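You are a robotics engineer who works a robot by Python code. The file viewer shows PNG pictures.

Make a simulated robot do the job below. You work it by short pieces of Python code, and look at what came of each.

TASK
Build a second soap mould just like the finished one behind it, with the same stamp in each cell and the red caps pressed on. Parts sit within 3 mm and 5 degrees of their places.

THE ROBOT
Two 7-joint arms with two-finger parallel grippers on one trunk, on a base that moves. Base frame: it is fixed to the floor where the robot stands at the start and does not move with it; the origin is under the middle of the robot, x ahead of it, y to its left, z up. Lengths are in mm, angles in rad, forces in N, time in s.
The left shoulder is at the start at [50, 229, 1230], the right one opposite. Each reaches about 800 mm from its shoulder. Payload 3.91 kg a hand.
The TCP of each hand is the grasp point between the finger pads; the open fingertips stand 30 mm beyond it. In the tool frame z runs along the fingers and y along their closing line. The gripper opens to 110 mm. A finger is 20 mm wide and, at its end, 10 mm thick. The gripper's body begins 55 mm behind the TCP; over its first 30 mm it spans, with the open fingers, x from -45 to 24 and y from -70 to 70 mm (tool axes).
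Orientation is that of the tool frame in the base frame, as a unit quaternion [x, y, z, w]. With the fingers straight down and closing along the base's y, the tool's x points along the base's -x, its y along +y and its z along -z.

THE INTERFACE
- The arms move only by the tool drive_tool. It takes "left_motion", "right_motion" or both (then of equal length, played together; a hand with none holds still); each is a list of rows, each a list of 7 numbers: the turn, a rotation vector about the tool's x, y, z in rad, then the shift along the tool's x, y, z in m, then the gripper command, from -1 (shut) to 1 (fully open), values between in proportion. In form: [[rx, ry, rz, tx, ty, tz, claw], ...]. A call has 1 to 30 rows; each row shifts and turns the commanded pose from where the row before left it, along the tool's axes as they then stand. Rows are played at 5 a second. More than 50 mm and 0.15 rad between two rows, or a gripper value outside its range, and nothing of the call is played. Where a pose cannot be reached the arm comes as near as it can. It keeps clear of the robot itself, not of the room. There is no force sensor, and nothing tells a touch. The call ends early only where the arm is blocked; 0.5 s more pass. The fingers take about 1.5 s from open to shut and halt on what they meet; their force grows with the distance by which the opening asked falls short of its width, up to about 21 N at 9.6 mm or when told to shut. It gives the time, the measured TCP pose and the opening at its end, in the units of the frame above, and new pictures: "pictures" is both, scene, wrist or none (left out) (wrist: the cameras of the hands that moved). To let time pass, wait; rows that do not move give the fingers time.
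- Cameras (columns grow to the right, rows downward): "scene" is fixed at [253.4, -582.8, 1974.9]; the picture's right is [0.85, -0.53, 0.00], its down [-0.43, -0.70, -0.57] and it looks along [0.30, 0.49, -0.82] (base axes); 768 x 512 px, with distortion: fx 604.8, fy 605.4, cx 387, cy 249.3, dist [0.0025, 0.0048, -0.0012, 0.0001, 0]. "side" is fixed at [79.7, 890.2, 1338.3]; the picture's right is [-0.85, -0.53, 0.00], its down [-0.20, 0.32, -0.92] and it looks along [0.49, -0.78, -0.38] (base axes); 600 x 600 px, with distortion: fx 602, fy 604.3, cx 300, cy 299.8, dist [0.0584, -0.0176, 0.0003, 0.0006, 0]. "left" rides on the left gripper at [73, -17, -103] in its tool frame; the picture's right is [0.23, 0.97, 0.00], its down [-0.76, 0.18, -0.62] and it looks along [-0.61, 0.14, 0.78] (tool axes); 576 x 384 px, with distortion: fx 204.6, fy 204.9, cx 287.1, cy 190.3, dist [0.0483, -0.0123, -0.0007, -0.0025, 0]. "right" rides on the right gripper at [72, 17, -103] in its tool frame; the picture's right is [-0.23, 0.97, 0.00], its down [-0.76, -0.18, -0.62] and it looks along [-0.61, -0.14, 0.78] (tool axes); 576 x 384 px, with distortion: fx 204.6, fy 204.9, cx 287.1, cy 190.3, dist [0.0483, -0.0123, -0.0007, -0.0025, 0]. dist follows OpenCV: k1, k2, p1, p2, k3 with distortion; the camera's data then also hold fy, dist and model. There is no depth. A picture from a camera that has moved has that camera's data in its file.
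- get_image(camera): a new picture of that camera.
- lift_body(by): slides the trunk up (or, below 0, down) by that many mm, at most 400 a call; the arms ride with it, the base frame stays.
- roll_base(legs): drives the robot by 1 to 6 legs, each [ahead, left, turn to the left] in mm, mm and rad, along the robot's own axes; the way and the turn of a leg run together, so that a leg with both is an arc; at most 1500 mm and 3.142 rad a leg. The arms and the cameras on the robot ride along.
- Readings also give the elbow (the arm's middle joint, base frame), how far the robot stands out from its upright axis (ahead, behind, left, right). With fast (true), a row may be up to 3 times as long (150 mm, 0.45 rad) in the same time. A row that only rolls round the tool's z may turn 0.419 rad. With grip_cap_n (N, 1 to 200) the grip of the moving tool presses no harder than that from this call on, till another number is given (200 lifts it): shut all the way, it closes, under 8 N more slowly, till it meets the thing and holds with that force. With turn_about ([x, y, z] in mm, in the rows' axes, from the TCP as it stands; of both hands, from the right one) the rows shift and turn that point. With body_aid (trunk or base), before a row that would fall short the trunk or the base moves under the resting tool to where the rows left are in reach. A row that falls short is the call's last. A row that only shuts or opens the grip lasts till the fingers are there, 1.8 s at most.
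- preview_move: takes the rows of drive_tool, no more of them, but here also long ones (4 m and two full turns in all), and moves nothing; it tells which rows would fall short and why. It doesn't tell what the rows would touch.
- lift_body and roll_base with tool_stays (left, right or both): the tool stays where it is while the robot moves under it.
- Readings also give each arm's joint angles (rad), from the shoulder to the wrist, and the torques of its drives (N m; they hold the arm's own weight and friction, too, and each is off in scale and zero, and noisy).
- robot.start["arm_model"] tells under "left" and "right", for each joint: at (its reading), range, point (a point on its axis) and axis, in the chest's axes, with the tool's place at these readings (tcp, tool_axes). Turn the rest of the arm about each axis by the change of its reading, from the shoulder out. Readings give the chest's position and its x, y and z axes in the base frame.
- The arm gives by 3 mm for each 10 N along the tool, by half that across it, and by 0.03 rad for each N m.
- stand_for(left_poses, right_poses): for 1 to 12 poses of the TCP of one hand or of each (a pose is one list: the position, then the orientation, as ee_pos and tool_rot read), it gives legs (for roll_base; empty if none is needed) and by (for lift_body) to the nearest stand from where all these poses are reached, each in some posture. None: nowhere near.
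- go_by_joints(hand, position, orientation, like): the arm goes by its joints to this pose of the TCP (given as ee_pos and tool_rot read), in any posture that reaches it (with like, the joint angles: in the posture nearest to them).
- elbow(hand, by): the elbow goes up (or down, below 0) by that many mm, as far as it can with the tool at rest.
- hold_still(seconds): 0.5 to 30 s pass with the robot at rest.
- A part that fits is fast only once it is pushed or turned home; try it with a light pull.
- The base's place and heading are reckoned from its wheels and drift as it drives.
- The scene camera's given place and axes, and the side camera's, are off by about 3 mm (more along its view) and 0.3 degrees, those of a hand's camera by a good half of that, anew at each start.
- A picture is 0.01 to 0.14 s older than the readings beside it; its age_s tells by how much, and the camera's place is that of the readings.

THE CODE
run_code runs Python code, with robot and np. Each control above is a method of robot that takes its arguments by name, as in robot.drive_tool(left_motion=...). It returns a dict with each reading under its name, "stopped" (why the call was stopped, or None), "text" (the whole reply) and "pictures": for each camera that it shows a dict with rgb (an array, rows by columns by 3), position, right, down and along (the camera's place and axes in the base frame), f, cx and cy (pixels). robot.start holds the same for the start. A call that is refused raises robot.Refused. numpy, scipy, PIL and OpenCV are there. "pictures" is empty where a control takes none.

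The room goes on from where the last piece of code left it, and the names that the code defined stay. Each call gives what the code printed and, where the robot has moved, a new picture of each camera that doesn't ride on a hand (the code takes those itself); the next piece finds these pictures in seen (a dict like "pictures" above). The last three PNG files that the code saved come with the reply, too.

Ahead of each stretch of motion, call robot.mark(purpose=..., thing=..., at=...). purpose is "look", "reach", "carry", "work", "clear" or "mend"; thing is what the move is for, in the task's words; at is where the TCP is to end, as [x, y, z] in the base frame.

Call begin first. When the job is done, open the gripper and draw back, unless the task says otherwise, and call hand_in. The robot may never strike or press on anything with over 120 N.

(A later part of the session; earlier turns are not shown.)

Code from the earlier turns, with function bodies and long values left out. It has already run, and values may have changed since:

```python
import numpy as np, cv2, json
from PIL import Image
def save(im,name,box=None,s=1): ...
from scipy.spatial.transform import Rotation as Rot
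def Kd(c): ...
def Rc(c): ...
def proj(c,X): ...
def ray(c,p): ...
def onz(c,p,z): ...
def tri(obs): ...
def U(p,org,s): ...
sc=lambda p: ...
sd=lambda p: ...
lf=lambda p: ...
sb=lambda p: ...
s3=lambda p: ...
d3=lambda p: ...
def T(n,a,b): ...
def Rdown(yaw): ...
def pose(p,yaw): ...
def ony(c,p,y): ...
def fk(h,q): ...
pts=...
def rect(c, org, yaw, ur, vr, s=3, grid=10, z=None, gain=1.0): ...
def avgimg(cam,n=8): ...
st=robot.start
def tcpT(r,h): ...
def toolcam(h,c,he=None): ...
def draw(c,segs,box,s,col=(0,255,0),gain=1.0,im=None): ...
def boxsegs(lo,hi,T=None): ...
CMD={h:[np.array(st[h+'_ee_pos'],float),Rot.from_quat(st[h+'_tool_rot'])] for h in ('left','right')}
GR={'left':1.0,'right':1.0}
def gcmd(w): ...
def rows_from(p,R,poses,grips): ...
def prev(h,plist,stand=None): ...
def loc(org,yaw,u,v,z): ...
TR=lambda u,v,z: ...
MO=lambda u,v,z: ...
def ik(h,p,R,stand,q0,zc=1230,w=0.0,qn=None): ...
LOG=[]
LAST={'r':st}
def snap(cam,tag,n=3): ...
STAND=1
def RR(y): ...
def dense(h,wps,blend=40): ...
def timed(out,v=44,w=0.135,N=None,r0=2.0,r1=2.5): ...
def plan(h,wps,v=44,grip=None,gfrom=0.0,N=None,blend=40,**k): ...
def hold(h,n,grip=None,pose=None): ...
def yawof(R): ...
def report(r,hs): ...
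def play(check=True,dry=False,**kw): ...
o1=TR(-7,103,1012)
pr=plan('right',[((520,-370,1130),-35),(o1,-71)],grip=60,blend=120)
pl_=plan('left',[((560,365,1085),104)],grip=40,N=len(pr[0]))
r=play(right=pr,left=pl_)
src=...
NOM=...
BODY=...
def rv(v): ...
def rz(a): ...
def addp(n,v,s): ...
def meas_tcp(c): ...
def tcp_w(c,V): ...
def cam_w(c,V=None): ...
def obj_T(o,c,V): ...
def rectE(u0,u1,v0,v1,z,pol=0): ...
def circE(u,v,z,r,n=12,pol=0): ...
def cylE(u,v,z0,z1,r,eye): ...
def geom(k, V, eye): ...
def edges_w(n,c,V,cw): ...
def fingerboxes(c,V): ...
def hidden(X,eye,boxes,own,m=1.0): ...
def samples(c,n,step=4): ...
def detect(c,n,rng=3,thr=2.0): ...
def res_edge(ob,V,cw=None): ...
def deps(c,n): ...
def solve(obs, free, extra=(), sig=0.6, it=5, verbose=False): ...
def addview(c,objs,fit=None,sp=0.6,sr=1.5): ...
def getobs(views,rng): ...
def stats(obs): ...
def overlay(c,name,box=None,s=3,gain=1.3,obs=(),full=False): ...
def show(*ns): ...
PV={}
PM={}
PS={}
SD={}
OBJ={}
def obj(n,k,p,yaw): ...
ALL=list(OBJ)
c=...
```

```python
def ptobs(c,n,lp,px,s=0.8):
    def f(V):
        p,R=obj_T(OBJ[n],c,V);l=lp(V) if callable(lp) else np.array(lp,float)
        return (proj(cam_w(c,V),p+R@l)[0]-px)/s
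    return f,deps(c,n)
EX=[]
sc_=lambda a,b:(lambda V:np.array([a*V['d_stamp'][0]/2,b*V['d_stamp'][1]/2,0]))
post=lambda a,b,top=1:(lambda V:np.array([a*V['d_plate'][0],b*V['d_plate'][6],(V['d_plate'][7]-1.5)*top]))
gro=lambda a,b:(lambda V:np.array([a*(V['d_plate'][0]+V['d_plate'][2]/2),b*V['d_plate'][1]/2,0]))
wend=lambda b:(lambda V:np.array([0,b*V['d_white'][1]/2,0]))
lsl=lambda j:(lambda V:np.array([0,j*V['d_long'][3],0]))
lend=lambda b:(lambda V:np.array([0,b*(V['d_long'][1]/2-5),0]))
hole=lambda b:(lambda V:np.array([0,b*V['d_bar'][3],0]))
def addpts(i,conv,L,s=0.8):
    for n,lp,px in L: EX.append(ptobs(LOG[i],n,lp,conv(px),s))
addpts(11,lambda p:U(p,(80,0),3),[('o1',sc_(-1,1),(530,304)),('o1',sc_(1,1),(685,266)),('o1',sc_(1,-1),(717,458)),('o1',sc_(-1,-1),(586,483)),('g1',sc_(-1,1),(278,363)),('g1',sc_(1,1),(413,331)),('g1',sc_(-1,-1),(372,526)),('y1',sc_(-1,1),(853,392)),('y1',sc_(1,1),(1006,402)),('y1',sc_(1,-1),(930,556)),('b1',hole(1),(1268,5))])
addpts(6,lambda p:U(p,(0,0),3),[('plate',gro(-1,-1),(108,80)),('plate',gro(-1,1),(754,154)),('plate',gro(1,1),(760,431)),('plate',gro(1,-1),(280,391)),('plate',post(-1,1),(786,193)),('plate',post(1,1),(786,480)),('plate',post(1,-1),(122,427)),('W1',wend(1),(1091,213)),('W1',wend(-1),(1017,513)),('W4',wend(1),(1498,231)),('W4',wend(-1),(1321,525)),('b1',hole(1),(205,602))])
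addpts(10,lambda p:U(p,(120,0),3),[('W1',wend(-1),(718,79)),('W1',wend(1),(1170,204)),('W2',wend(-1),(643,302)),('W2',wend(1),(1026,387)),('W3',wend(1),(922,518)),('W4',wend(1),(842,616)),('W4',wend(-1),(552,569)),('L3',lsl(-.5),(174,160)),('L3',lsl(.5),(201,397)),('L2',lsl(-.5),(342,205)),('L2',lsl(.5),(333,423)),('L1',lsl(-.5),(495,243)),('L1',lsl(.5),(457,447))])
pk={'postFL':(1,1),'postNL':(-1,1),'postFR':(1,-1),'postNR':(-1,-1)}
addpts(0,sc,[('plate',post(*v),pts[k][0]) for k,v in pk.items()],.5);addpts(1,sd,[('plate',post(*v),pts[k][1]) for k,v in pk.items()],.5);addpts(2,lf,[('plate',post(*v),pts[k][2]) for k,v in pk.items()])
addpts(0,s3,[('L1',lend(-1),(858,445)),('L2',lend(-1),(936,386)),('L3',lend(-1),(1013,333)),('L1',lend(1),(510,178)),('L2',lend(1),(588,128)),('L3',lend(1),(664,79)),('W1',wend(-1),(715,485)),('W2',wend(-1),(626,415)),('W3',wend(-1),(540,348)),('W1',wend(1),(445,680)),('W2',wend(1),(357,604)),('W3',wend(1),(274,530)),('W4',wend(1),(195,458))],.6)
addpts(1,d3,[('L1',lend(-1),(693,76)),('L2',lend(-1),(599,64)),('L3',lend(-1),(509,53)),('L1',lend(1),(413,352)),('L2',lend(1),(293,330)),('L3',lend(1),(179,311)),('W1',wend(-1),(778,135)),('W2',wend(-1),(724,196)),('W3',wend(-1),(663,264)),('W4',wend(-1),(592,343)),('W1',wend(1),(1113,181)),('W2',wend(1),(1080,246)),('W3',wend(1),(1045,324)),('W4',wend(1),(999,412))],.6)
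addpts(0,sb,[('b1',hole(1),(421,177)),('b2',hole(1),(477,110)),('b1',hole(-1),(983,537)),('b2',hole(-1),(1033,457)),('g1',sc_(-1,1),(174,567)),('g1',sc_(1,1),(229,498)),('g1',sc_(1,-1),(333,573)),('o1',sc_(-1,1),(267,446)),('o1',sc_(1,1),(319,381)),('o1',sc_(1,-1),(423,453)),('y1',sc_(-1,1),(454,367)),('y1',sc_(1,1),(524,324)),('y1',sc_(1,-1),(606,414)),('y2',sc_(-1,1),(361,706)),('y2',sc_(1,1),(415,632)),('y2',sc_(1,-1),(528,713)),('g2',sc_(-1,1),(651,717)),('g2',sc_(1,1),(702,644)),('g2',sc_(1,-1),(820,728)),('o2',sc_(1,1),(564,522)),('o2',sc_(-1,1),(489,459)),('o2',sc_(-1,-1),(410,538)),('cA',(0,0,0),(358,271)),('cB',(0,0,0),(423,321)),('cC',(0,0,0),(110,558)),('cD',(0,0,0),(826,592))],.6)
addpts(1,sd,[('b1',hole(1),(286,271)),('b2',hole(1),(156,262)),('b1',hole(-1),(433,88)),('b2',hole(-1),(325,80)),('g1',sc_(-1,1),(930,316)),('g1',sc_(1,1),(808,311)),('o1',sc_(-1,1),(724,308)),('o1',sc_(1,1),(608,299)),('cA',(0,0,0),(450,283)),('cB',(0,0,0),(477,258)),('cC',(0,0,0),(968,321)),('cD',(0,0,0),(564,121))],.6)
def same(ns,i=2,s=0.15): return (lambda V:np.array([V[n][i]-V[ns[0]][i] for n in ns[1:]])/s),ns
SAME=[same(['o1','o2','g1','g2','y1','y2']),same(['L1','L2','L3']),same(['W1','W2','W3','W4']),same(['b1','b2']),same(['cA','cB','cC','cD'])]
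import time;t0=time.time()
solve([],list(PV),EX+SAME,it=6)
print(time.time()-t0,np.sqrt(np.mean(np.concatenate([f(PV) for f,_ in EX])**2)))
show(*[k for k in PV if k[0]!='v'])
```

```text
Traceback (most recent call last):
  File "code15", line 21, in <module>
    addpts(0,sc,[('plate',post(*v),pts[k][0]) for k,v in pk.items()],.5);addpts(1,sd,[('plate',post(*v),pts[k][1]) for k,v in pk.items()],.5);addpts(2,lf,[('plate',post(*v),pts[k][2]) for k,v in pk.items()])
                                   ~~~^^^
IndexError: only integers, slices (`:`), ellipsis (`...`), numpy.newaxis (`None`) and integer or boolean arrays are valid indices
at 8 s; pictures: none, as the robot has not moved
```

```python
PT={'postFL':[(346,92),(367,518),(519,381)],'postNL':[(113,260),(821,574),(505,234)],'postFR':[(864,543),(650,226),(147,377)],'postNR':[(628,749),(1017,259),(20,224)]}
for i,cv_,j,s in ((0,sc,0,.5),(1,sd,1,.5),(2,lf,2,.8)): addpts(i,cv_,[('plate',post(*v),PT[k][j]) for k,v in pk.items()],s)
addpts(0,s3,[('L1',lend(-1),(858,445)),('L2',lend(-1),(936,386)),('L3',lend(-1),(1013,333)),('L1',lend(1),(510,178)),('L2',lend(1),(588,128)),('L3',lend(1),(664,79)),('W1',wend(-1),(715,485)),('W2',wend(-1),(626,415)),('W3',wend(-1),(540,348)),('W1',wend(1),(445,680)),('W2',wend(1),(357,604)),('W3',wend(1),(274,530)),('W4',wend(1),(195,458))],.6)
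addpts(1,d3,[('L1',lend(-1),(693,76)),('L2',lend(-1),(599,64)),('L3',lend(-1),(509,53)),('L1',lend(1),(413,352)),('L2',lend(1),(293,330)),('L3',lend(1),(179,311)),('W1',wend(-1),(778,135)),('W2',wend(-1),(724,196)),('W3',wend(-1),(663,264)),('W4',wend(-1),(592,343)),('W1',wend(1),(1113,181)),('W2',wend(1),(1080,246)),('W3',wend(1),(1045,324)),('W4',wend(1),(999,412))],.6)
addpts(0,sb,[('b1',hole(1),(421,177)),('b2',hole(1),(477,110)),('b1',hole(-1),(983,537)),('b2',hole(-1),(1033,457)),('g1',sc_(-1,1),(174,567)),('g1',sc_(1,1),(229,498)),('g1',sc_(1,-1),(333,573)),('o1',sc_(-1,1),(267,446)),('o1',sc_(1,1),(319,381)),('o1',sc_(1,-1),(423,453)),('y1',sc_(-1,1),(454,367)),('y1',sc_(1,1),(524,324)),('y1',sc_(1,-1),(606,414)),('y2',sc_(-1,1),(361,706)),('y2',sc_(1,1),(415,632)),('y2',sc_(1,-1),(528,713)),('g2',sc_(-1,1),(651,717)),('g2',sc_(1,1),(702,644)),('g2',sc_(1,-1),(820,728)),('o2',sc_(1,1),(564,522)),('o2',sc_(-1,1),(489,459)),('o2',sc_(-1,-1),(410,538)),('cA',(0,0,0),(358,271)),('cB',(0,0,0),(423,321)),('cC',(0,0,0),(110,558)),('cD',(0,0,0),(826,592))],.6)
addpts(1,sd,[('b1',hole(1),(286,271)),('b2',hole(1),(156,262)),('b1',hole(-1),(433,88)),('b2',hole(-1),(325,80)),('g1',sc_(-1,1),(930,316)),('g1',sc_(1,1),(808,311)),('o1',sc_(-1,1),(724,308)),('o1',sc_(1,1),(608,299)),('cA',(0,0,0),(450,283)),('cB',(0,0,0),(477,258)),('cC',(0,0,0),(968,321)),('cD',(0,0,0),(564,121))],.6)
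def same(ns,i=2,s=0.15): return (lambda V:np.array([V[n][i]-V[ns[0]][i] for n in ns[1:]])/s),ns
SAME=[same(['o1','o2','g1','g2','y1','y2']),same(['L1','L2','L3']),same(['W1','W2','W3','W4']),same(['b1','b2']),same(['cA','cB','cC','cD'])]
for n in ALL: PS[n]=np.array([30,30,30,5.])
import time;t0=time.time()
solve([],list(PV),EX+SAME,it=6)
print(time.time()-t0,np.sqrt(np.mean(np.concatenate([f(PV) for f,_ in EX])**2)))
show(*[k for k in PV])
overlay(LOG[11],'a.png',(80,0,576,260),3);overlay(LOG[6],'b.png',(0,0,540,260),3);overlay(LOG[7],'c.png',(270,90,576,260),4)
```

```text
2.1673529148101807 0.4690204649557839
he_left [-2.06 -0.33 -3.86 -0.54  1.99 -4.77] +- [1.08 1.09 1.63 3.37 2.49 2.49]
he_right [ 0.12  0.67  1.52 -1.42  2.91  4.89] +- [1.53 1.66 1.76 5.13 4.85 3.95]
scene [-0.37  2.25 -0.54 -0.44 -0.06  1.32] +- [2.98 2.71 2.95 2.38 2.28 2.32]
side [ 0.37 -1.51 -3.69  3.62 -0.85 -4.85] +- [2.1  2.1  2.22 1.55 2.31 2.39]
stand1 [-0. -0.  0.] +- [0. 0. 0.]
stand0 [ 0.98 -0.28  0.13] +- [1.17 1.18 3.6 ]
d_plate [ 59.57 251.92   9.33  73.3   59.    45.   145.83  60.55   4.  ] +- [0.26 1.19 0.75 1.   1.   1.   0.44 0.8  0.5 ]
d_stamp [42.85 56.71 14.  ] +- [0.37 0.39 1.  ]
d_bar [ 19.   318.    10.   145.99   5.  ] +- [1.   2.   1.   0.53 1.  ]
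d_cap [11. 21.] +- [1. 1.]
d_long [  8.   253.31  44.    72.92   9.5   18.  ] +- [1.   0.98 1.   0.59 1.   1.  ]
d_white [  8.   150.43  40.  ] +- [1.   0.56 1.  ]
plate [507.06 -18.82 946.98  12.5 ] +- [0.95 0.94 1.86 0.16]
o1 [ 661.97 -300.65  938.24   19.26] +- [1.53 1.47 1.88 0.53]
o2 [ 691.79 -365.1   938.24  -78.26] +- [1.81 1.68 1.88 1.07]
g1 [ 591.01 -325.05  938.25   19.29] +- [1.54 1.49 1.88 0.61]
g2 [ 726.86 -488.09  938.24   17.63] +- [2.06 1.9  1.88 1.02]
y1 [ 751.84 -322.95  938.26    2.44] +- [1.73 1.6  1.88 0.66]
y2 [ 624.36 -418.3   938.24   18.93] +- [1.81 1.7  1.88 1.03]
b1 [ 825.61 -346.85  946.9    19.3 ] +- [1.95 1.69 2.   0.27]
b2 [ 873.14 -331.46  946.9    19.22] +- [2.03 1.84 2.   0.31]
cA [ 720.33 -232.99  944.7     0.  ] +- [1.75 1.73 1.98 5.  ]
cB [ 729.91 -269.9   944.69    0.  ] +- [1.82 1.77 1.98 5.  ]
cC [ 538.96 -288.55  944.7     0.  ] +- [1.63 1.66 1.98 5.  ]
cD [ 797.92 -466.52  944.7     0.  ] +- [2.23 2.05 1.98 5.  ]
L1 [568.87 372.27 971.9   14.61] +- [0.88 0.91 1.84 0.27]
L2 [615.05 384.43 971.92  14.53] +- [0.93 0.96 1.84 0.28]
L3 [660.93 396.15 971.89  14.52] +- [1.   1.03 1.85 0.29]
W1 [465.49 254.15 965.87 104.59] +- [0.76 0.74 1.76 0.28]
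W2 [450.66 312.08 965.88 104.77] +- [0.8  0.81 1.77 0.36]
W3 [435.52 369.95 965.88 104.93] +- [0.88 0.94 1.77 0.49]
W4 [421.89 427.29 965.87 105.14] +- [0.83 0.9  1.77 0.4 ]
v2 [ 0.04 -0.01  0.1  -0.25 -0.17  0.04] +- [0.59 0.59 0.56 1.42 1.47 1.46]
v3 [0. 0. 0. 0. 0. 0.] +- None
v6 [ 0.02 -0.09  0.16  0.49  0.56 -0.44] +- [0.58 0.58 0.52 1.39 1.44 1.35]
v7 [0. 0. 0. 0. 0. 0.] +- None
v10 [-0.1   0.04 -0.03  0.16 -0.18  0.12] +- [0.59 0.59 0.54 1.48 1.45 1.39]
v11 [ 0.03  0.02 -0.09  0.    0.36  0.11] +- [0.59 0.59 0.59 1.49 1.49 1.47]
at 8 s; pictures: a.png, b.png, c.png
```

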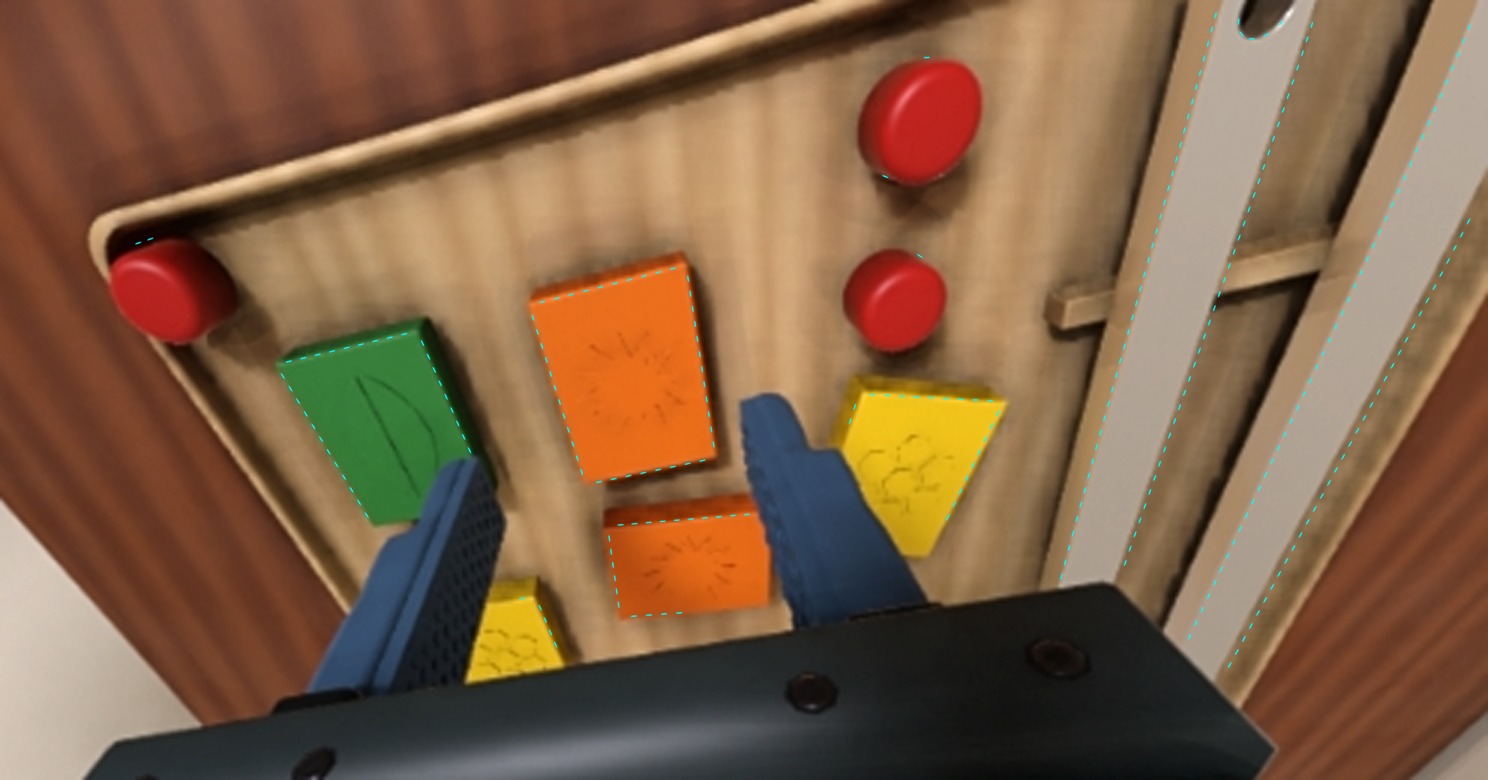

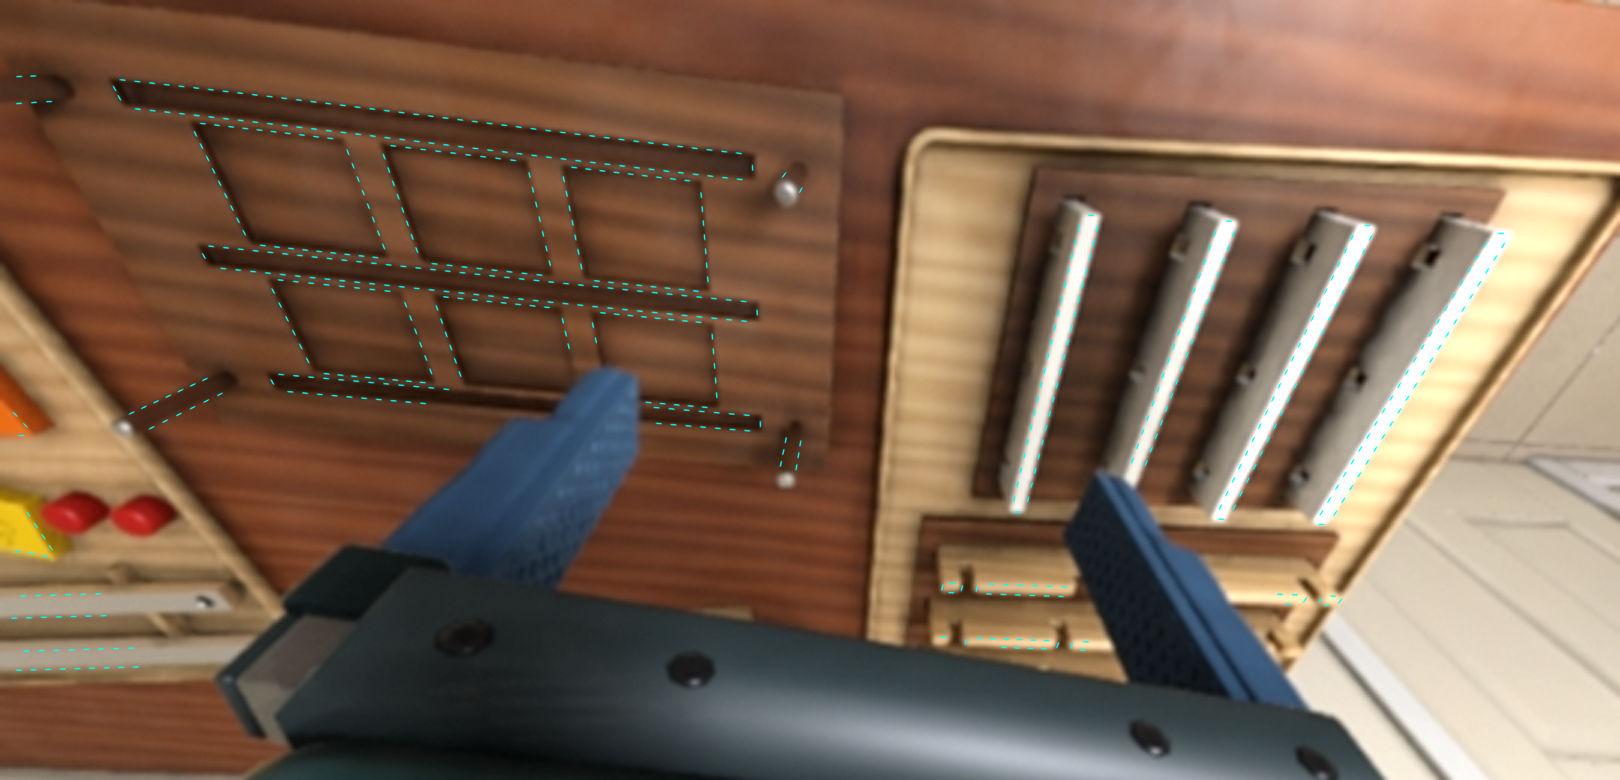

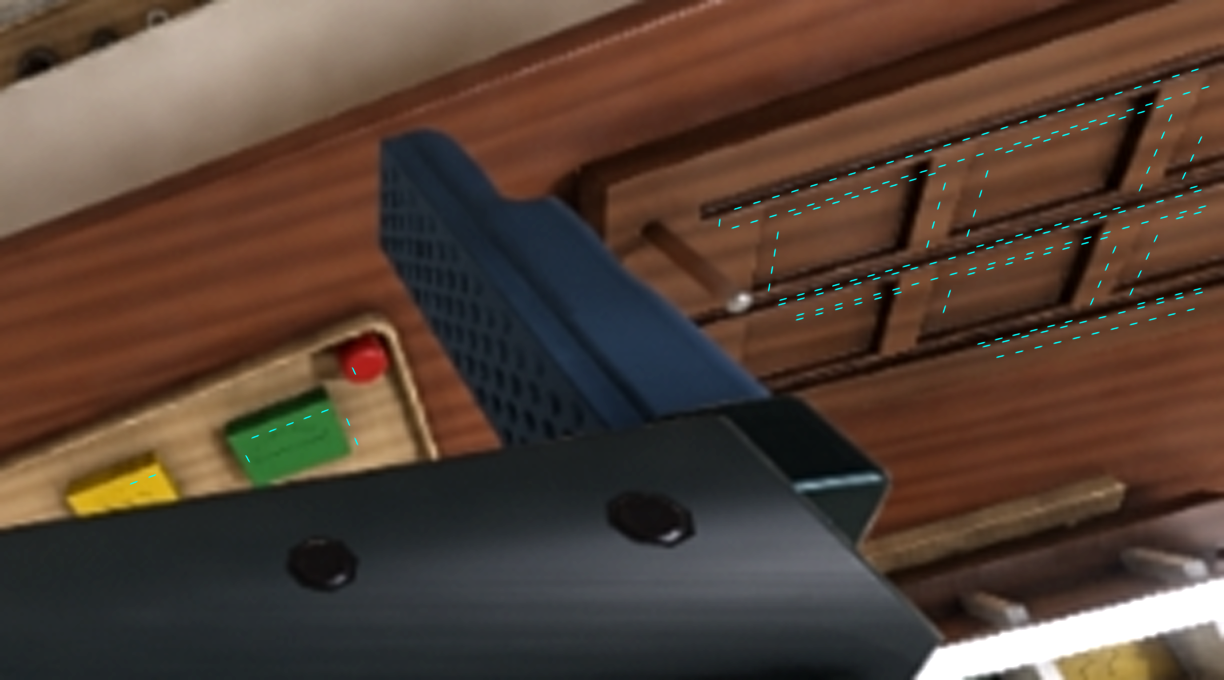

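```python
addpts(7,lambda p:U(p,(270,90),4),[('plate',post(-1,-1),(739,299)),('plate',post(-1,-1,0),(654,233)),('g1',sc_(-1,-1),(224,436)),('g1',sc_(-1,1),(328,399)),('g1',sc_(1,1),(351,451))])
solve([],list(PV),EX+SAME,it=4);show('he_left','he_right','plate','o1')
def tile(ims,name,nc=2):
    H=max(i.shape[0] for i in ims);W=max(i.shape[1] for i in ims)
    ims=[np.pad(i,((0,H-i.shape[0]),(0,W-i.shape[1]),(0,0))) for i in ims]
    while len(ims)%nc: ims.append(ims[0]*0)
    Image.fromarray(np.vstack([np.hstack(ims[i:i+nc]) for i in range(0,len(ims),nc)])).save(name)
def tcam(c,V=None):
    V=V or PV;h=c['cam'];e=V['he_'+h];return toolcam(h,c,(NOM[h][0]+e[:3],rv(e[3:]/1000)@NOM[h][1]))
def fseg(w): return [s for sg in(-1,1) for s in (((10,sg*w,30),(-10,sg*w,30)),((10,sg*w,30),(10,sg*w,-30)),((-10,sg*w,30),(-10,sg*w,-30)),((10,sg*w,30),(10,sg*(w+10),30)))]
def crop(c,cx,cy,r=30,s=10,segs=(),gain=1.8): return draw(tcam(c),segs,np.array([cx-r,cy-r,cx+r,cy+r]),s,gain=gain)
tile([crop(LOG[6],200,145,segs=fseg(55)),crop(LOG[6],375,180,segs=fseg(55),gain=2.5),crop(LOG[10],255,158,segs=fseg(19.85),gain=3),crop(LOG[10],328,172,segs=fseg(19.85),gain=3)],'a.png')
tile([crop(LOG[7],200,182,segs=fseg(55)),crop(LOG[7],382,145,segs=fseg(55)),crop(LOG[11],232,176,segs=fseg(29.85)),crop(LOG[11],343,155,segs=fseg(29.85))],'b.png')
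```

```text
he_left [-1.82 -0.98 -3.47 -0.4   1.95 -4.02] +- [1.03 1.06 1.62 3.35 2.32 2.16]
he_right [-1.43  0.67  1.92  3.33 -2.78  3.62] +- [1.34 1.46 1.73 4.03 3.73 3.33]
plate [507.65 -20.08 946.    12.52] +- [0.69 0.79 1.79 0.12]
o1 [ 663.42 -303.12  937.1    19.36] +- [1.02 1.04 1.82 0.51]
at 8 s; pictures: a.png, b.png
```

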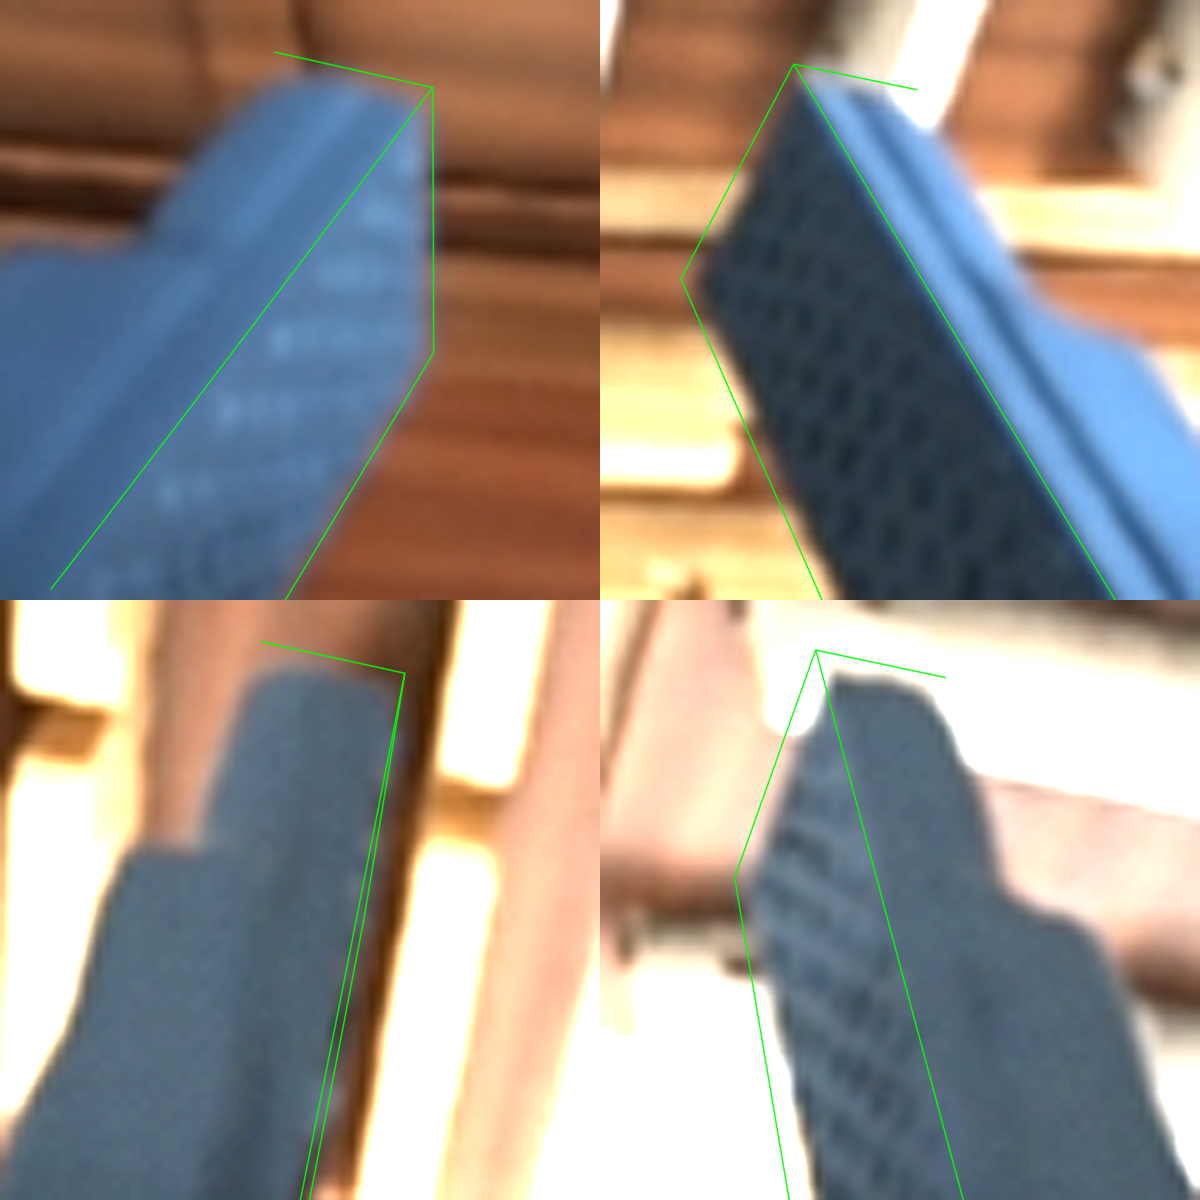

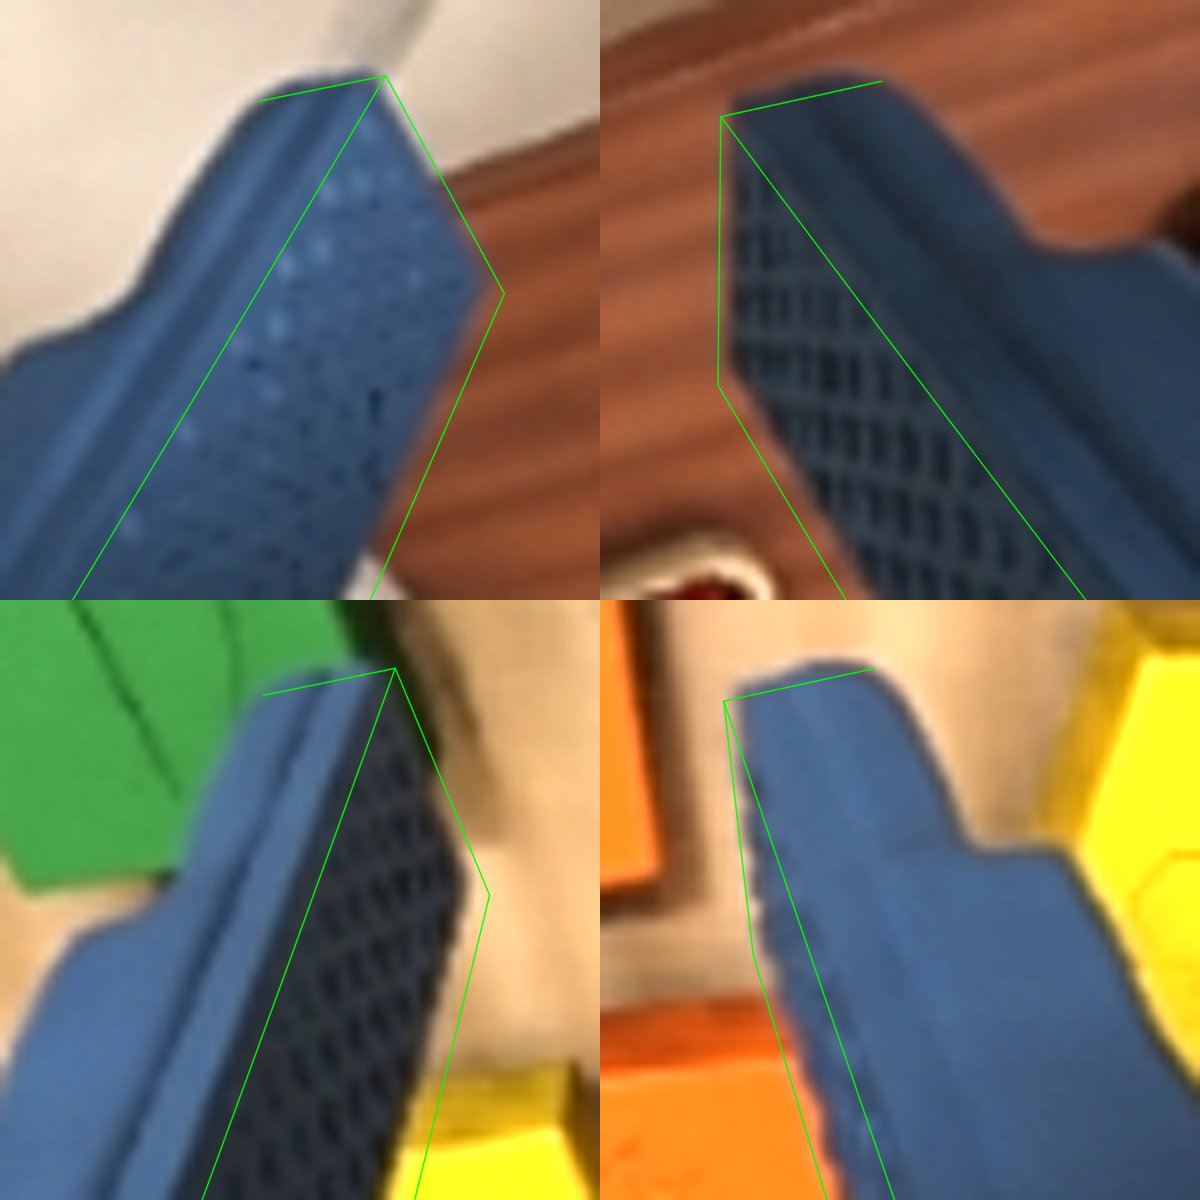

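```python
addp('d_fing',[0.8,10,30],[1,.7,.4]);addp('fing',[0],1e-3);OBJ['fing']=dict(k='fing',p='fing')
_edges_w=edges_w
def edges_w(n,c,V,cw):
    if n!='fing': return _edges_w(n,c,V,cw)
    p,R=tcp_w(c,V);dy,hx,tz=V['d_fing'];w=c['w']/2+dy;E=[]
    for sg in(-1,1):
        E+=[((hx,sg*w,tz),(-hx,sg*w,tz)),((-hx,sg*w,tz),(-hx,sg*w,-25)),((hx,sg*w,tz),(hx,sg*(w+7),tz))]
    E=np.array(E);return E[:,0]@R.T+p,E[:,1]@R.T+p,np.zeros(len(E),int),[]
_fb=fingerboxes
_samples=samples
def samples(c,n,step=4):
    if n!='fing': return _samples(c,n,step)
    global fingerboxes
    fingerboxes=lambda c,V:[];o=c['objs'];c['objs']=[]
    try: return _samples(c,n,step)
    finally: fingerboxes=_fb;c['objs']=o
def fpt(i,cen,sg,sx,px):
    c=LOG[i];q=U(px,(cen[0]-30,cen[1]-30),10)
    def f(V):
        dy,hx,tz=V['d_fing'];return (proj(tcam(c,V),(sx*hx,sg*(c['w']/2+dy),tz))[0]-q)/0.5
    EX.append((f,{'d_fing','he_'+c['cam']}))
for a in [(6,(200,145),-1,1,(421,101)),(6,(200,145),-1,-1,(420,345)),(6,(375,180),1,1,(200,80)),(6,(375,180),1,-1,(96,285)),(10,(255,158),-1,1,(403,90)),(10,(328,172),1,1,(230,72)),(10,(328,172),1,-1,(148,295)),
 (7,(200,182),-1,1,(372,68)),(7,(200,182),-1,-1,(487,285)),(7,(382,145),1,1,(130,100)),(7,(382,145),1,-1,(133,372)),(11,(232,176),-1,1,(385,60)),(11,(232,176),-1,-1,(469,285)),(11,(343,155),1,1,(137,87))]: fpt(*a)
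solve([],list(PV),EX+SAME,it=4);show('he_left','he_right','plate','o1','d_fing')
ST=['o1','o2','g1','g2','y1','y2'];LG=['L1','L2','L3'];WH=['W1','W2','W3','W4']
LOG[0]['fit']=['plate']+ST+['b1','b2']+LG
LOG[1]['fit']=WH+LG
LOG[2]['fit']=['plate']+WH+['fing'];LOG[6]['fit']=['plate']+WH+['fing'];LOG[10]['fit']=WH+LG+['fing']
LOG[3]['fit']=['plate','fing'];LOG[7]['fit']=['plate','g1','y2','fing'];LOG[11]['fit']=['o1','o2','g1','y1','y2','b1','b2','fing']
LOG[4]['fit']=WH
VIEWS=[LOG[i] for i in(0,1,2,6,7,10,11)]
t0=time.time()
for k in range(2):
    OB=getobs(VIEWS,2);solve(OB,list(PV),EX+SAME,it=3,sig=1.0)
print(time.time()-t0);stats(OB);show(*[k for k in PV])
overlay(LOG[11],'a.png',(80,0,576,260),3);overlay(LOG[10],'b.png',(120,0,540,240),3);overlay(LOG[0],'c.png',(220,90,460,400),4)
```

```text
he_left [-1.16 -1.42 -2.76  0.84  1.43 -2.74] +- [0.59 0.4  0.71 2.96 2.02 1.66]
he_right [-2.79  0.76  1.89  1.06 -1.47  4.27] +- [0.62 0.53 0.75 3.48 3.   2.18]
plate [507.8  -20.6  945.45  12.56] +- [0.53 0.58 1.18 0.11]
o1 [ 663.71 -303.87  936.68   19.35] +- [0.64 0.71 1.09 0.51]
d_fing [ 0.78  9.68 29.98] +- [0.21 0.12 0.39]
10.00195837020874
(0, 'scene') plate:333/0.10 o1:25/0.09 o2:26/0.15 g1:26/0.16 g2:28/0.26 y1:24/0.16 y2:26/0.13 b1:117/0.10 b2:115/0.09 L1:46/0.11 L2:44/0.08 L3:44/0.26
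(1, 'side') W1:54/0.09 W2:58/0.11 W3:61/0.11 W4:66/0.14 L1:60/0.10 L2:63/0.08 L3:65/0.08
(2, 'left') plate:285/0.12 W1:42/0.10 W2:25/0.08 W3:37/0.07 W4:48/0.09 fing:39/0.17
(6, 'left') plate:493/0.12 W1:52/0.06 W2:45/0.05 W3:55/0.05 W4:58/0.10 fing:39/0.19
(7, 'right') plate:243/0.12 g1:11/0.07 y2:6/0.04 fing:43/0.13
(10, 'left') W1:83/0.24 W2:69/0.21 W3:45/0.16 W4:17/0.10 L1:90/0.14 L2:64/0.12 L3:86/0.13 fing:36/0.29
(11, 'right') o1:55/0.14 o2:24/0.21 g1:36/0.10 y1:24/0.35 y2:7/0.06 b1:103/0.08 b2:103/0.06 fing:41/0.35
he_left [-1.09 -1.78 -2.92  1.28  0.42 -3.69] +- [0.34 0.25 0.57 1.89 1.5  1.12]
he_right [-2.96  0.94  2.14  1.67 -0.58  3.04] +- [0.34 0.27 0.58 2.02 1.64 1.22]
scene [-3.26 -1.39  3.12 -0.69 -2.28  1.94] +- [2.27 1.73 2.02 1.82 1.74 1.15]
side [-1.21  0.23 -2.72  4.55 -0.34 -2.88] +- [1.46 1.51 1.33 1.04 1.25 1.39]
stand1 [0. 0. 0.] +- [0. 0. 0.]
stand0 [ 0.33 -0.41 -0.25] +- [0.86 0.83 2.03]
d_plate [ 60.   253.98   9.06  73.86  59.69  45.23 146.51  61.45   3.8 ] +- [0.1  0.68 0.12 0.17 0.23 0.2  0.28 0.4  0.17]
d_stamp [43.44 57.43 14.  ] +- [0.19 0.24 1.  ]
d_bar [ 17.97 319.59  10.   146.7    4.33] +- [0.13 1.24 1.   0.36 0.23]
d_cap [11. 21.] +- [1. 1.]
d_long [  8.45 253.55  44.    73.3    8.83  18.  ] +- [0.12 0.78 1.   0.31 0.38 1.  ]
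d_white [  8.61 151.75  40.  ] +- [0.1  0.39 1.  ]
plate [507.9  -20.74 944.45  12.57] +- [0.41 0.42 0.79 0.07]
o1 [ 663.69 -303.57  937.06   19.35] +- [0.54 0.52 0.82 0.35]
o2 [ 693.08 -369.11  937.08  -77.24] +- [0.65 0.63 0.83 0.7 ]
g1 [ 592.76 -328.34  937.04   19.5 ] +- [0.54 0.53 0.82 0.42]
g2 [ 729.37 -492.17  937.06   18.2 ] +- [0.81 0.81 0.83 0.83]
y1 [ 754.36 -326.24  937.09    1.99] +- [0.68 0.59 0.83 0.51]
y2 [ 625.73 -422.34  937.07   19.11] +- [0.65 0.71 0.83 0.78]
b1 [ 828.77 -350.48  944.59   19.27] +- [0.81 0.65 0.97 0.11]
b2 [ 876.21 -335.    944.59   19.26] +- [0.91 0.76 0.97 0.12]
cA [ 722.53 -235.86  942.76    0.  ] +- [1.15 1.18 1.07 5.  ]
cB [ 732.18 -272.96  942.75    0.  ] +- [1.16 1.17 1.08 5.  ]
cC [ 540.09 -291.72  942.77    0.  ] +- [1.01 1.13 1.08 5.  ]
cD [ 800.72 -470.74  942.76    0.  ] +- [1.29 1.18 1.08 5.  ]
L1 [570.13 371.96 969.32  14.35] +- [0.5  0.63 0.83 0.11]
L2 [616.47 384.18 969.35  14.38] +- [0.53 0.66 0.83 0.13]
L3 [662.96 396.15 969.32  14.34] +- [0.58 0.69 0.84 0.12]
W1 [465.97 253.44 963.49 104.42] +- [0.51 0.47 0.8  0.12]
W2 [451.03 311.42 963.49 104.42] +- [0.56 0.51 0.8  0.15]
W3 [435.9  369.46 963.49 104.43] +- [0.63 0.59 0.8  0.19]
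W4 [421.78 427.59 963.45 104.51] +- [0.62 0.67 0.81 0.19]
v2 [ 0.01 -0.02  0.27 -0.4  -0.24 -0.01] +- [0.59 0.59 0.38 1.17 1.4  1.45]
v3 [0. 0. 0. 0. 0. 0.] +- None
v6 [ 0.5  -0.33  0.59  0.13  0.29 -0.41] +- [0.47 0.45 0.37 1.13 1.34 1.13]
v7 [ 0.34  0.4   0.19  0.95 -0.45 -0.88] +- [0.54 0.52 0.54 1.29 1.38 1.25]
v10 [-0.51 -0.26 -0.64  0.11 -0.08 -0.22] +- [0.51 0.49 0.42 1.41 1.34 1.19]
v11 [-0.25  0.23 -0.36 -0.01  0.63  0.68] +- [0.51 0.48 0.49 1.4  1.36 1.31]
d_fing [ 0.67  9.7  30.  ] +- [0.14 0.08 0.39]
fing [0.] +- [0.]
at 8 s; pictures: a.png, b.png, c.png
```

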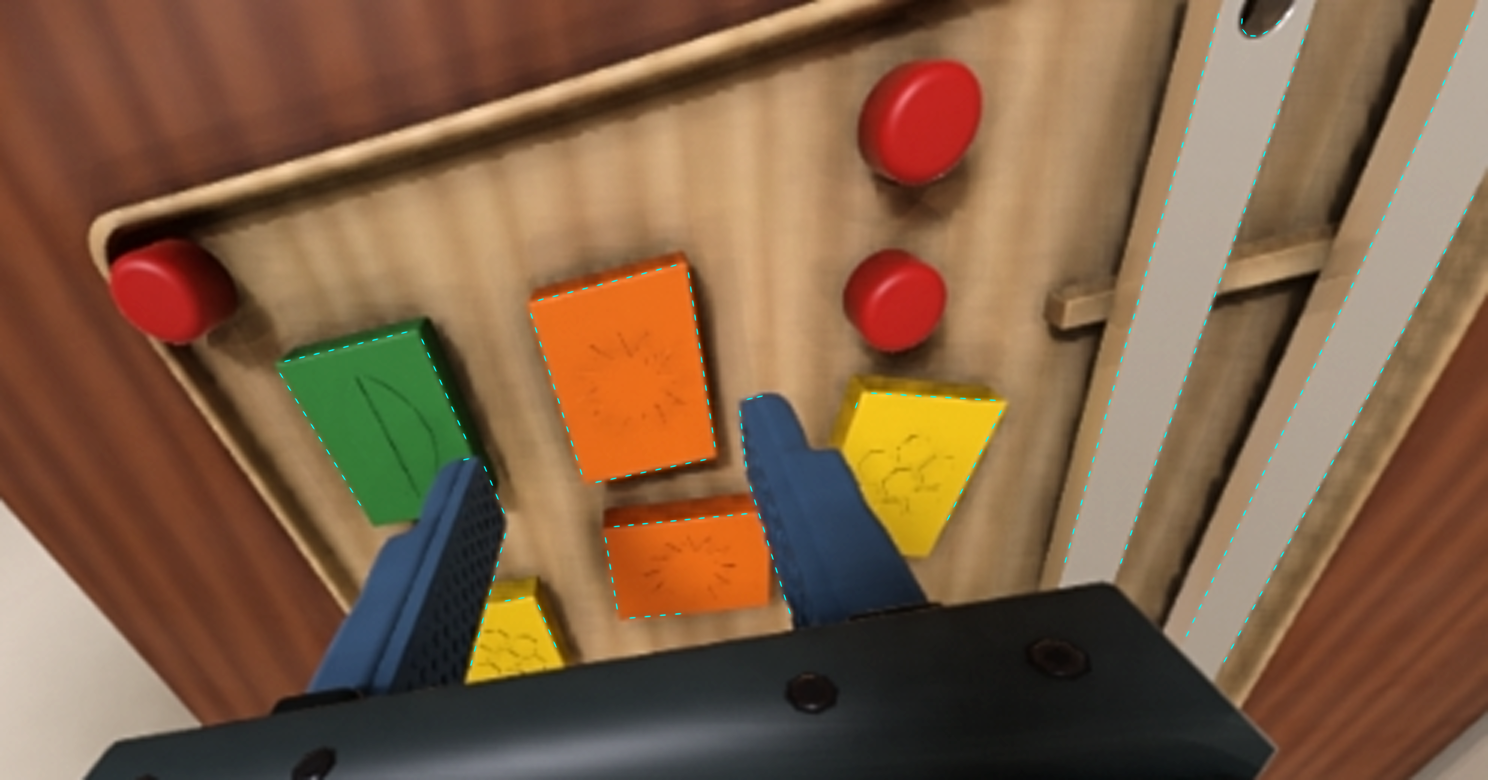

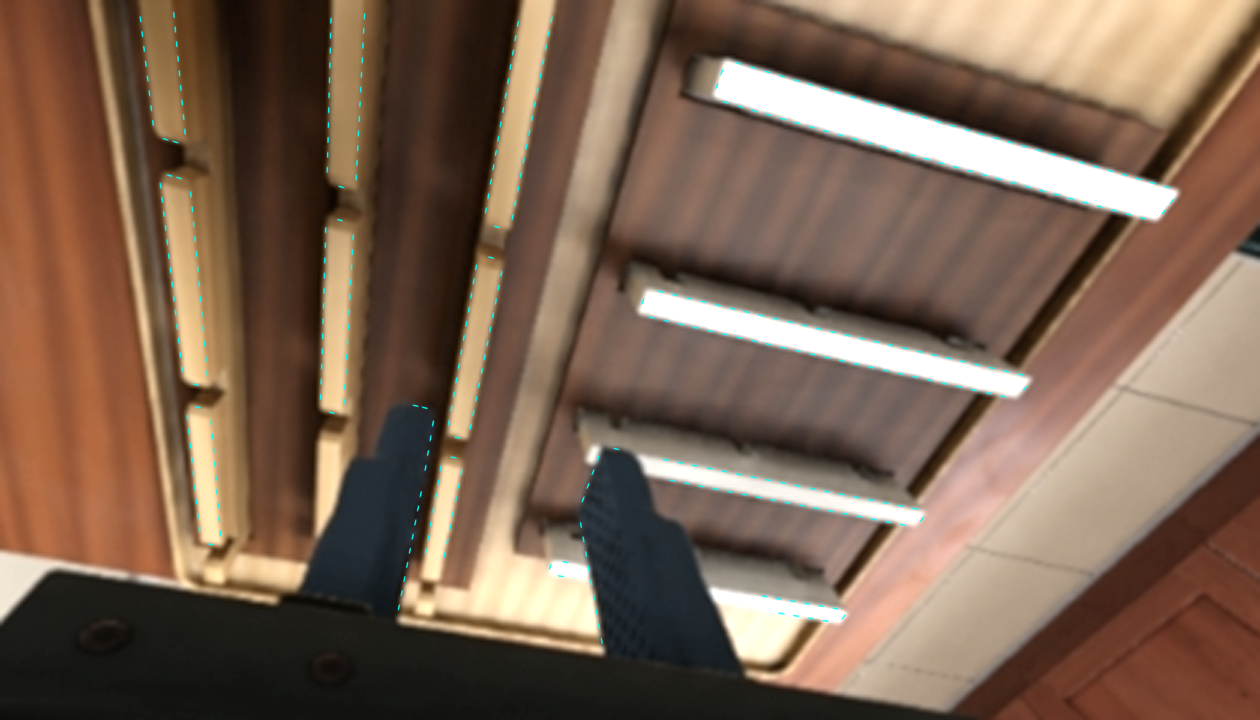

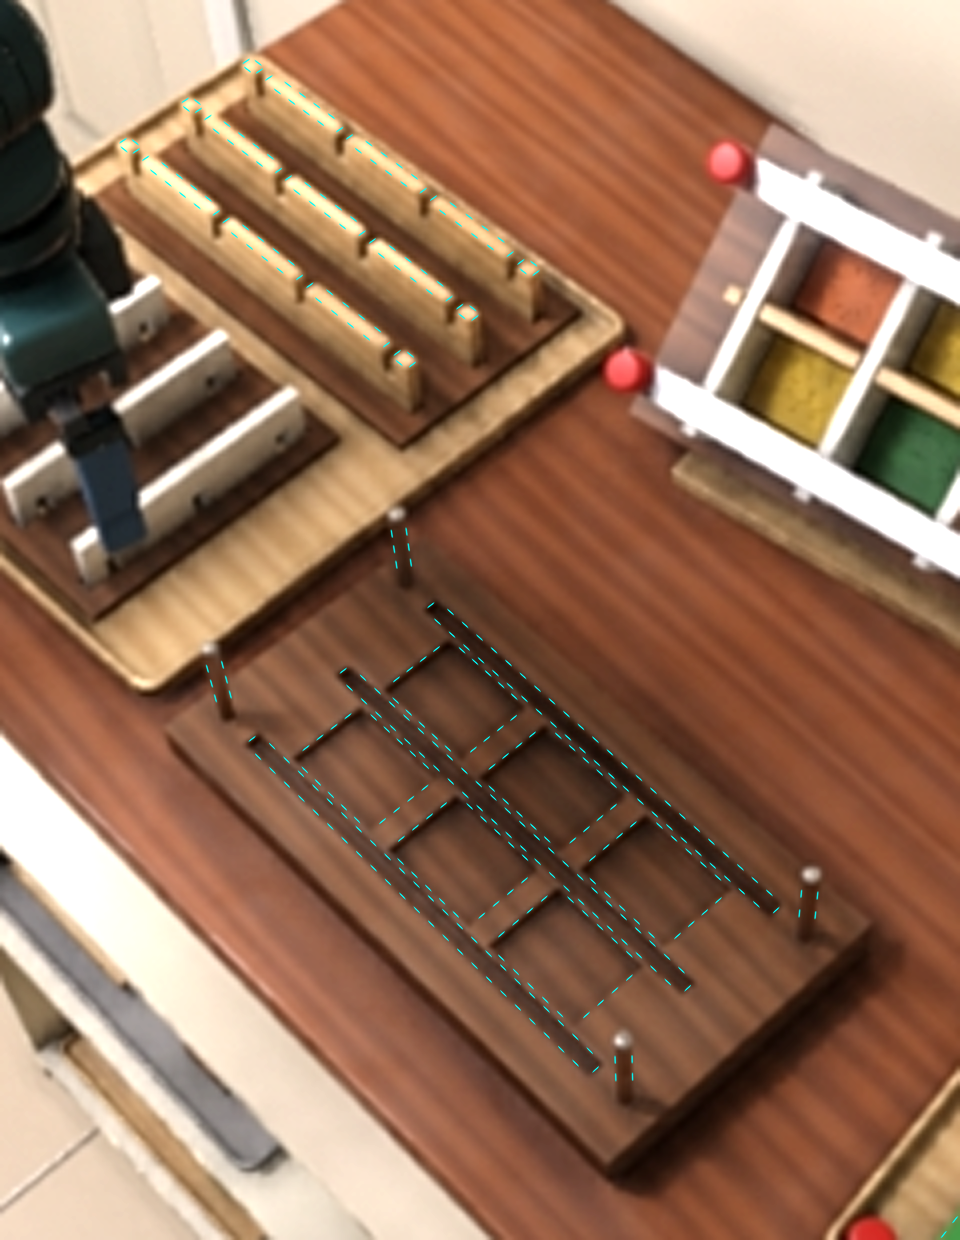

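```python
def face(c,n,axis,val,ar,zr,s=6,gain=1.4,grid=5):
    # picture of the vertical plane u=val (axis 'u') or v=val (axis 'v') in the object's frame
    p,R=obj_T(OBJ[n],c,PV);cw=cam_w(c)
    a=np.arange(ar[0],ar[1],1/s);z=np.arange(zr[1],zr[0],-1/s);A,Z=np.meshgrid(a,z)
    X=np.stack([A*0+val,A,Z] if axis=='u' else [A,A*0+val,Z],-1)@R.T+p
    q=proj(cw,X.reshape(-1,3)).reshape(*A.shape,2).astype(np.float32)
    im=np.clip(cv2.remap(c['rgb'],q[...,0],q[...,1],cv2.INTER_CUBIC)*float(gain),0,255).astype(np.uint8)
    for zz in range(int(np.ceil(zr[0]/grid))*grid,int(zr[1])+1,grid):
        y=int(round((zr[1]-zz)*s));cv2.line(im,(0,y),(14,y),(0,255,255),1);cv2.putText(im,str(zz),(16,y+4),0,.35,(0,255,255),1)
    for aa in range(int(np.ceil(ar[0]/10))*10,int(ar[1])+1,10):
        x=int(round((aa-ar[0])*s));cv2.line(im,(x,0),(x,8),(0,255,255),1);cv2.putText(im,str(aa),(x-8,20),0,.35,(0,255,255),1)
    return im
tile([face(LOG[11],'y1','v',28.6,(-35,35),(-25,8),9),face(LOG[1],'g1','v',28.6,(-35,35),(-25,8),9),face(LOG[1],'plate','v',-74-29.8,(-65,5),(-20,8),9,3),face(LOG[7],'plate','v',-74+29.8,(-65,5),(-20,8),9,3),face(LOG[11],'b1','u',-9,(60,130),(-28,5),9),face(LOG[1],'cA','v',0,(-35,35),(-28,5),9)],'a.png')
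tile([face(LOG[1],'W4','u',4.3,(-85,85),(-50,8),7,1.0),face(LOG[6],'W4','u',-4.3,(-85,85),(-50,8),7,1.3)],'b.png',1)
tile([face(LOG[1],'L1','u',-4.2,(-135,135),(-50,8),5,1.2),face(LOG[2],'L1','u',-4.2,(-135,135),(-50,8),5,1.3),face(LOG[1],'plate','v',-127,(-75,75),(-25,8),9,3)],'c.png',1)
```

```text
at 8 s; pictures: a.png, b.png, c.png
```

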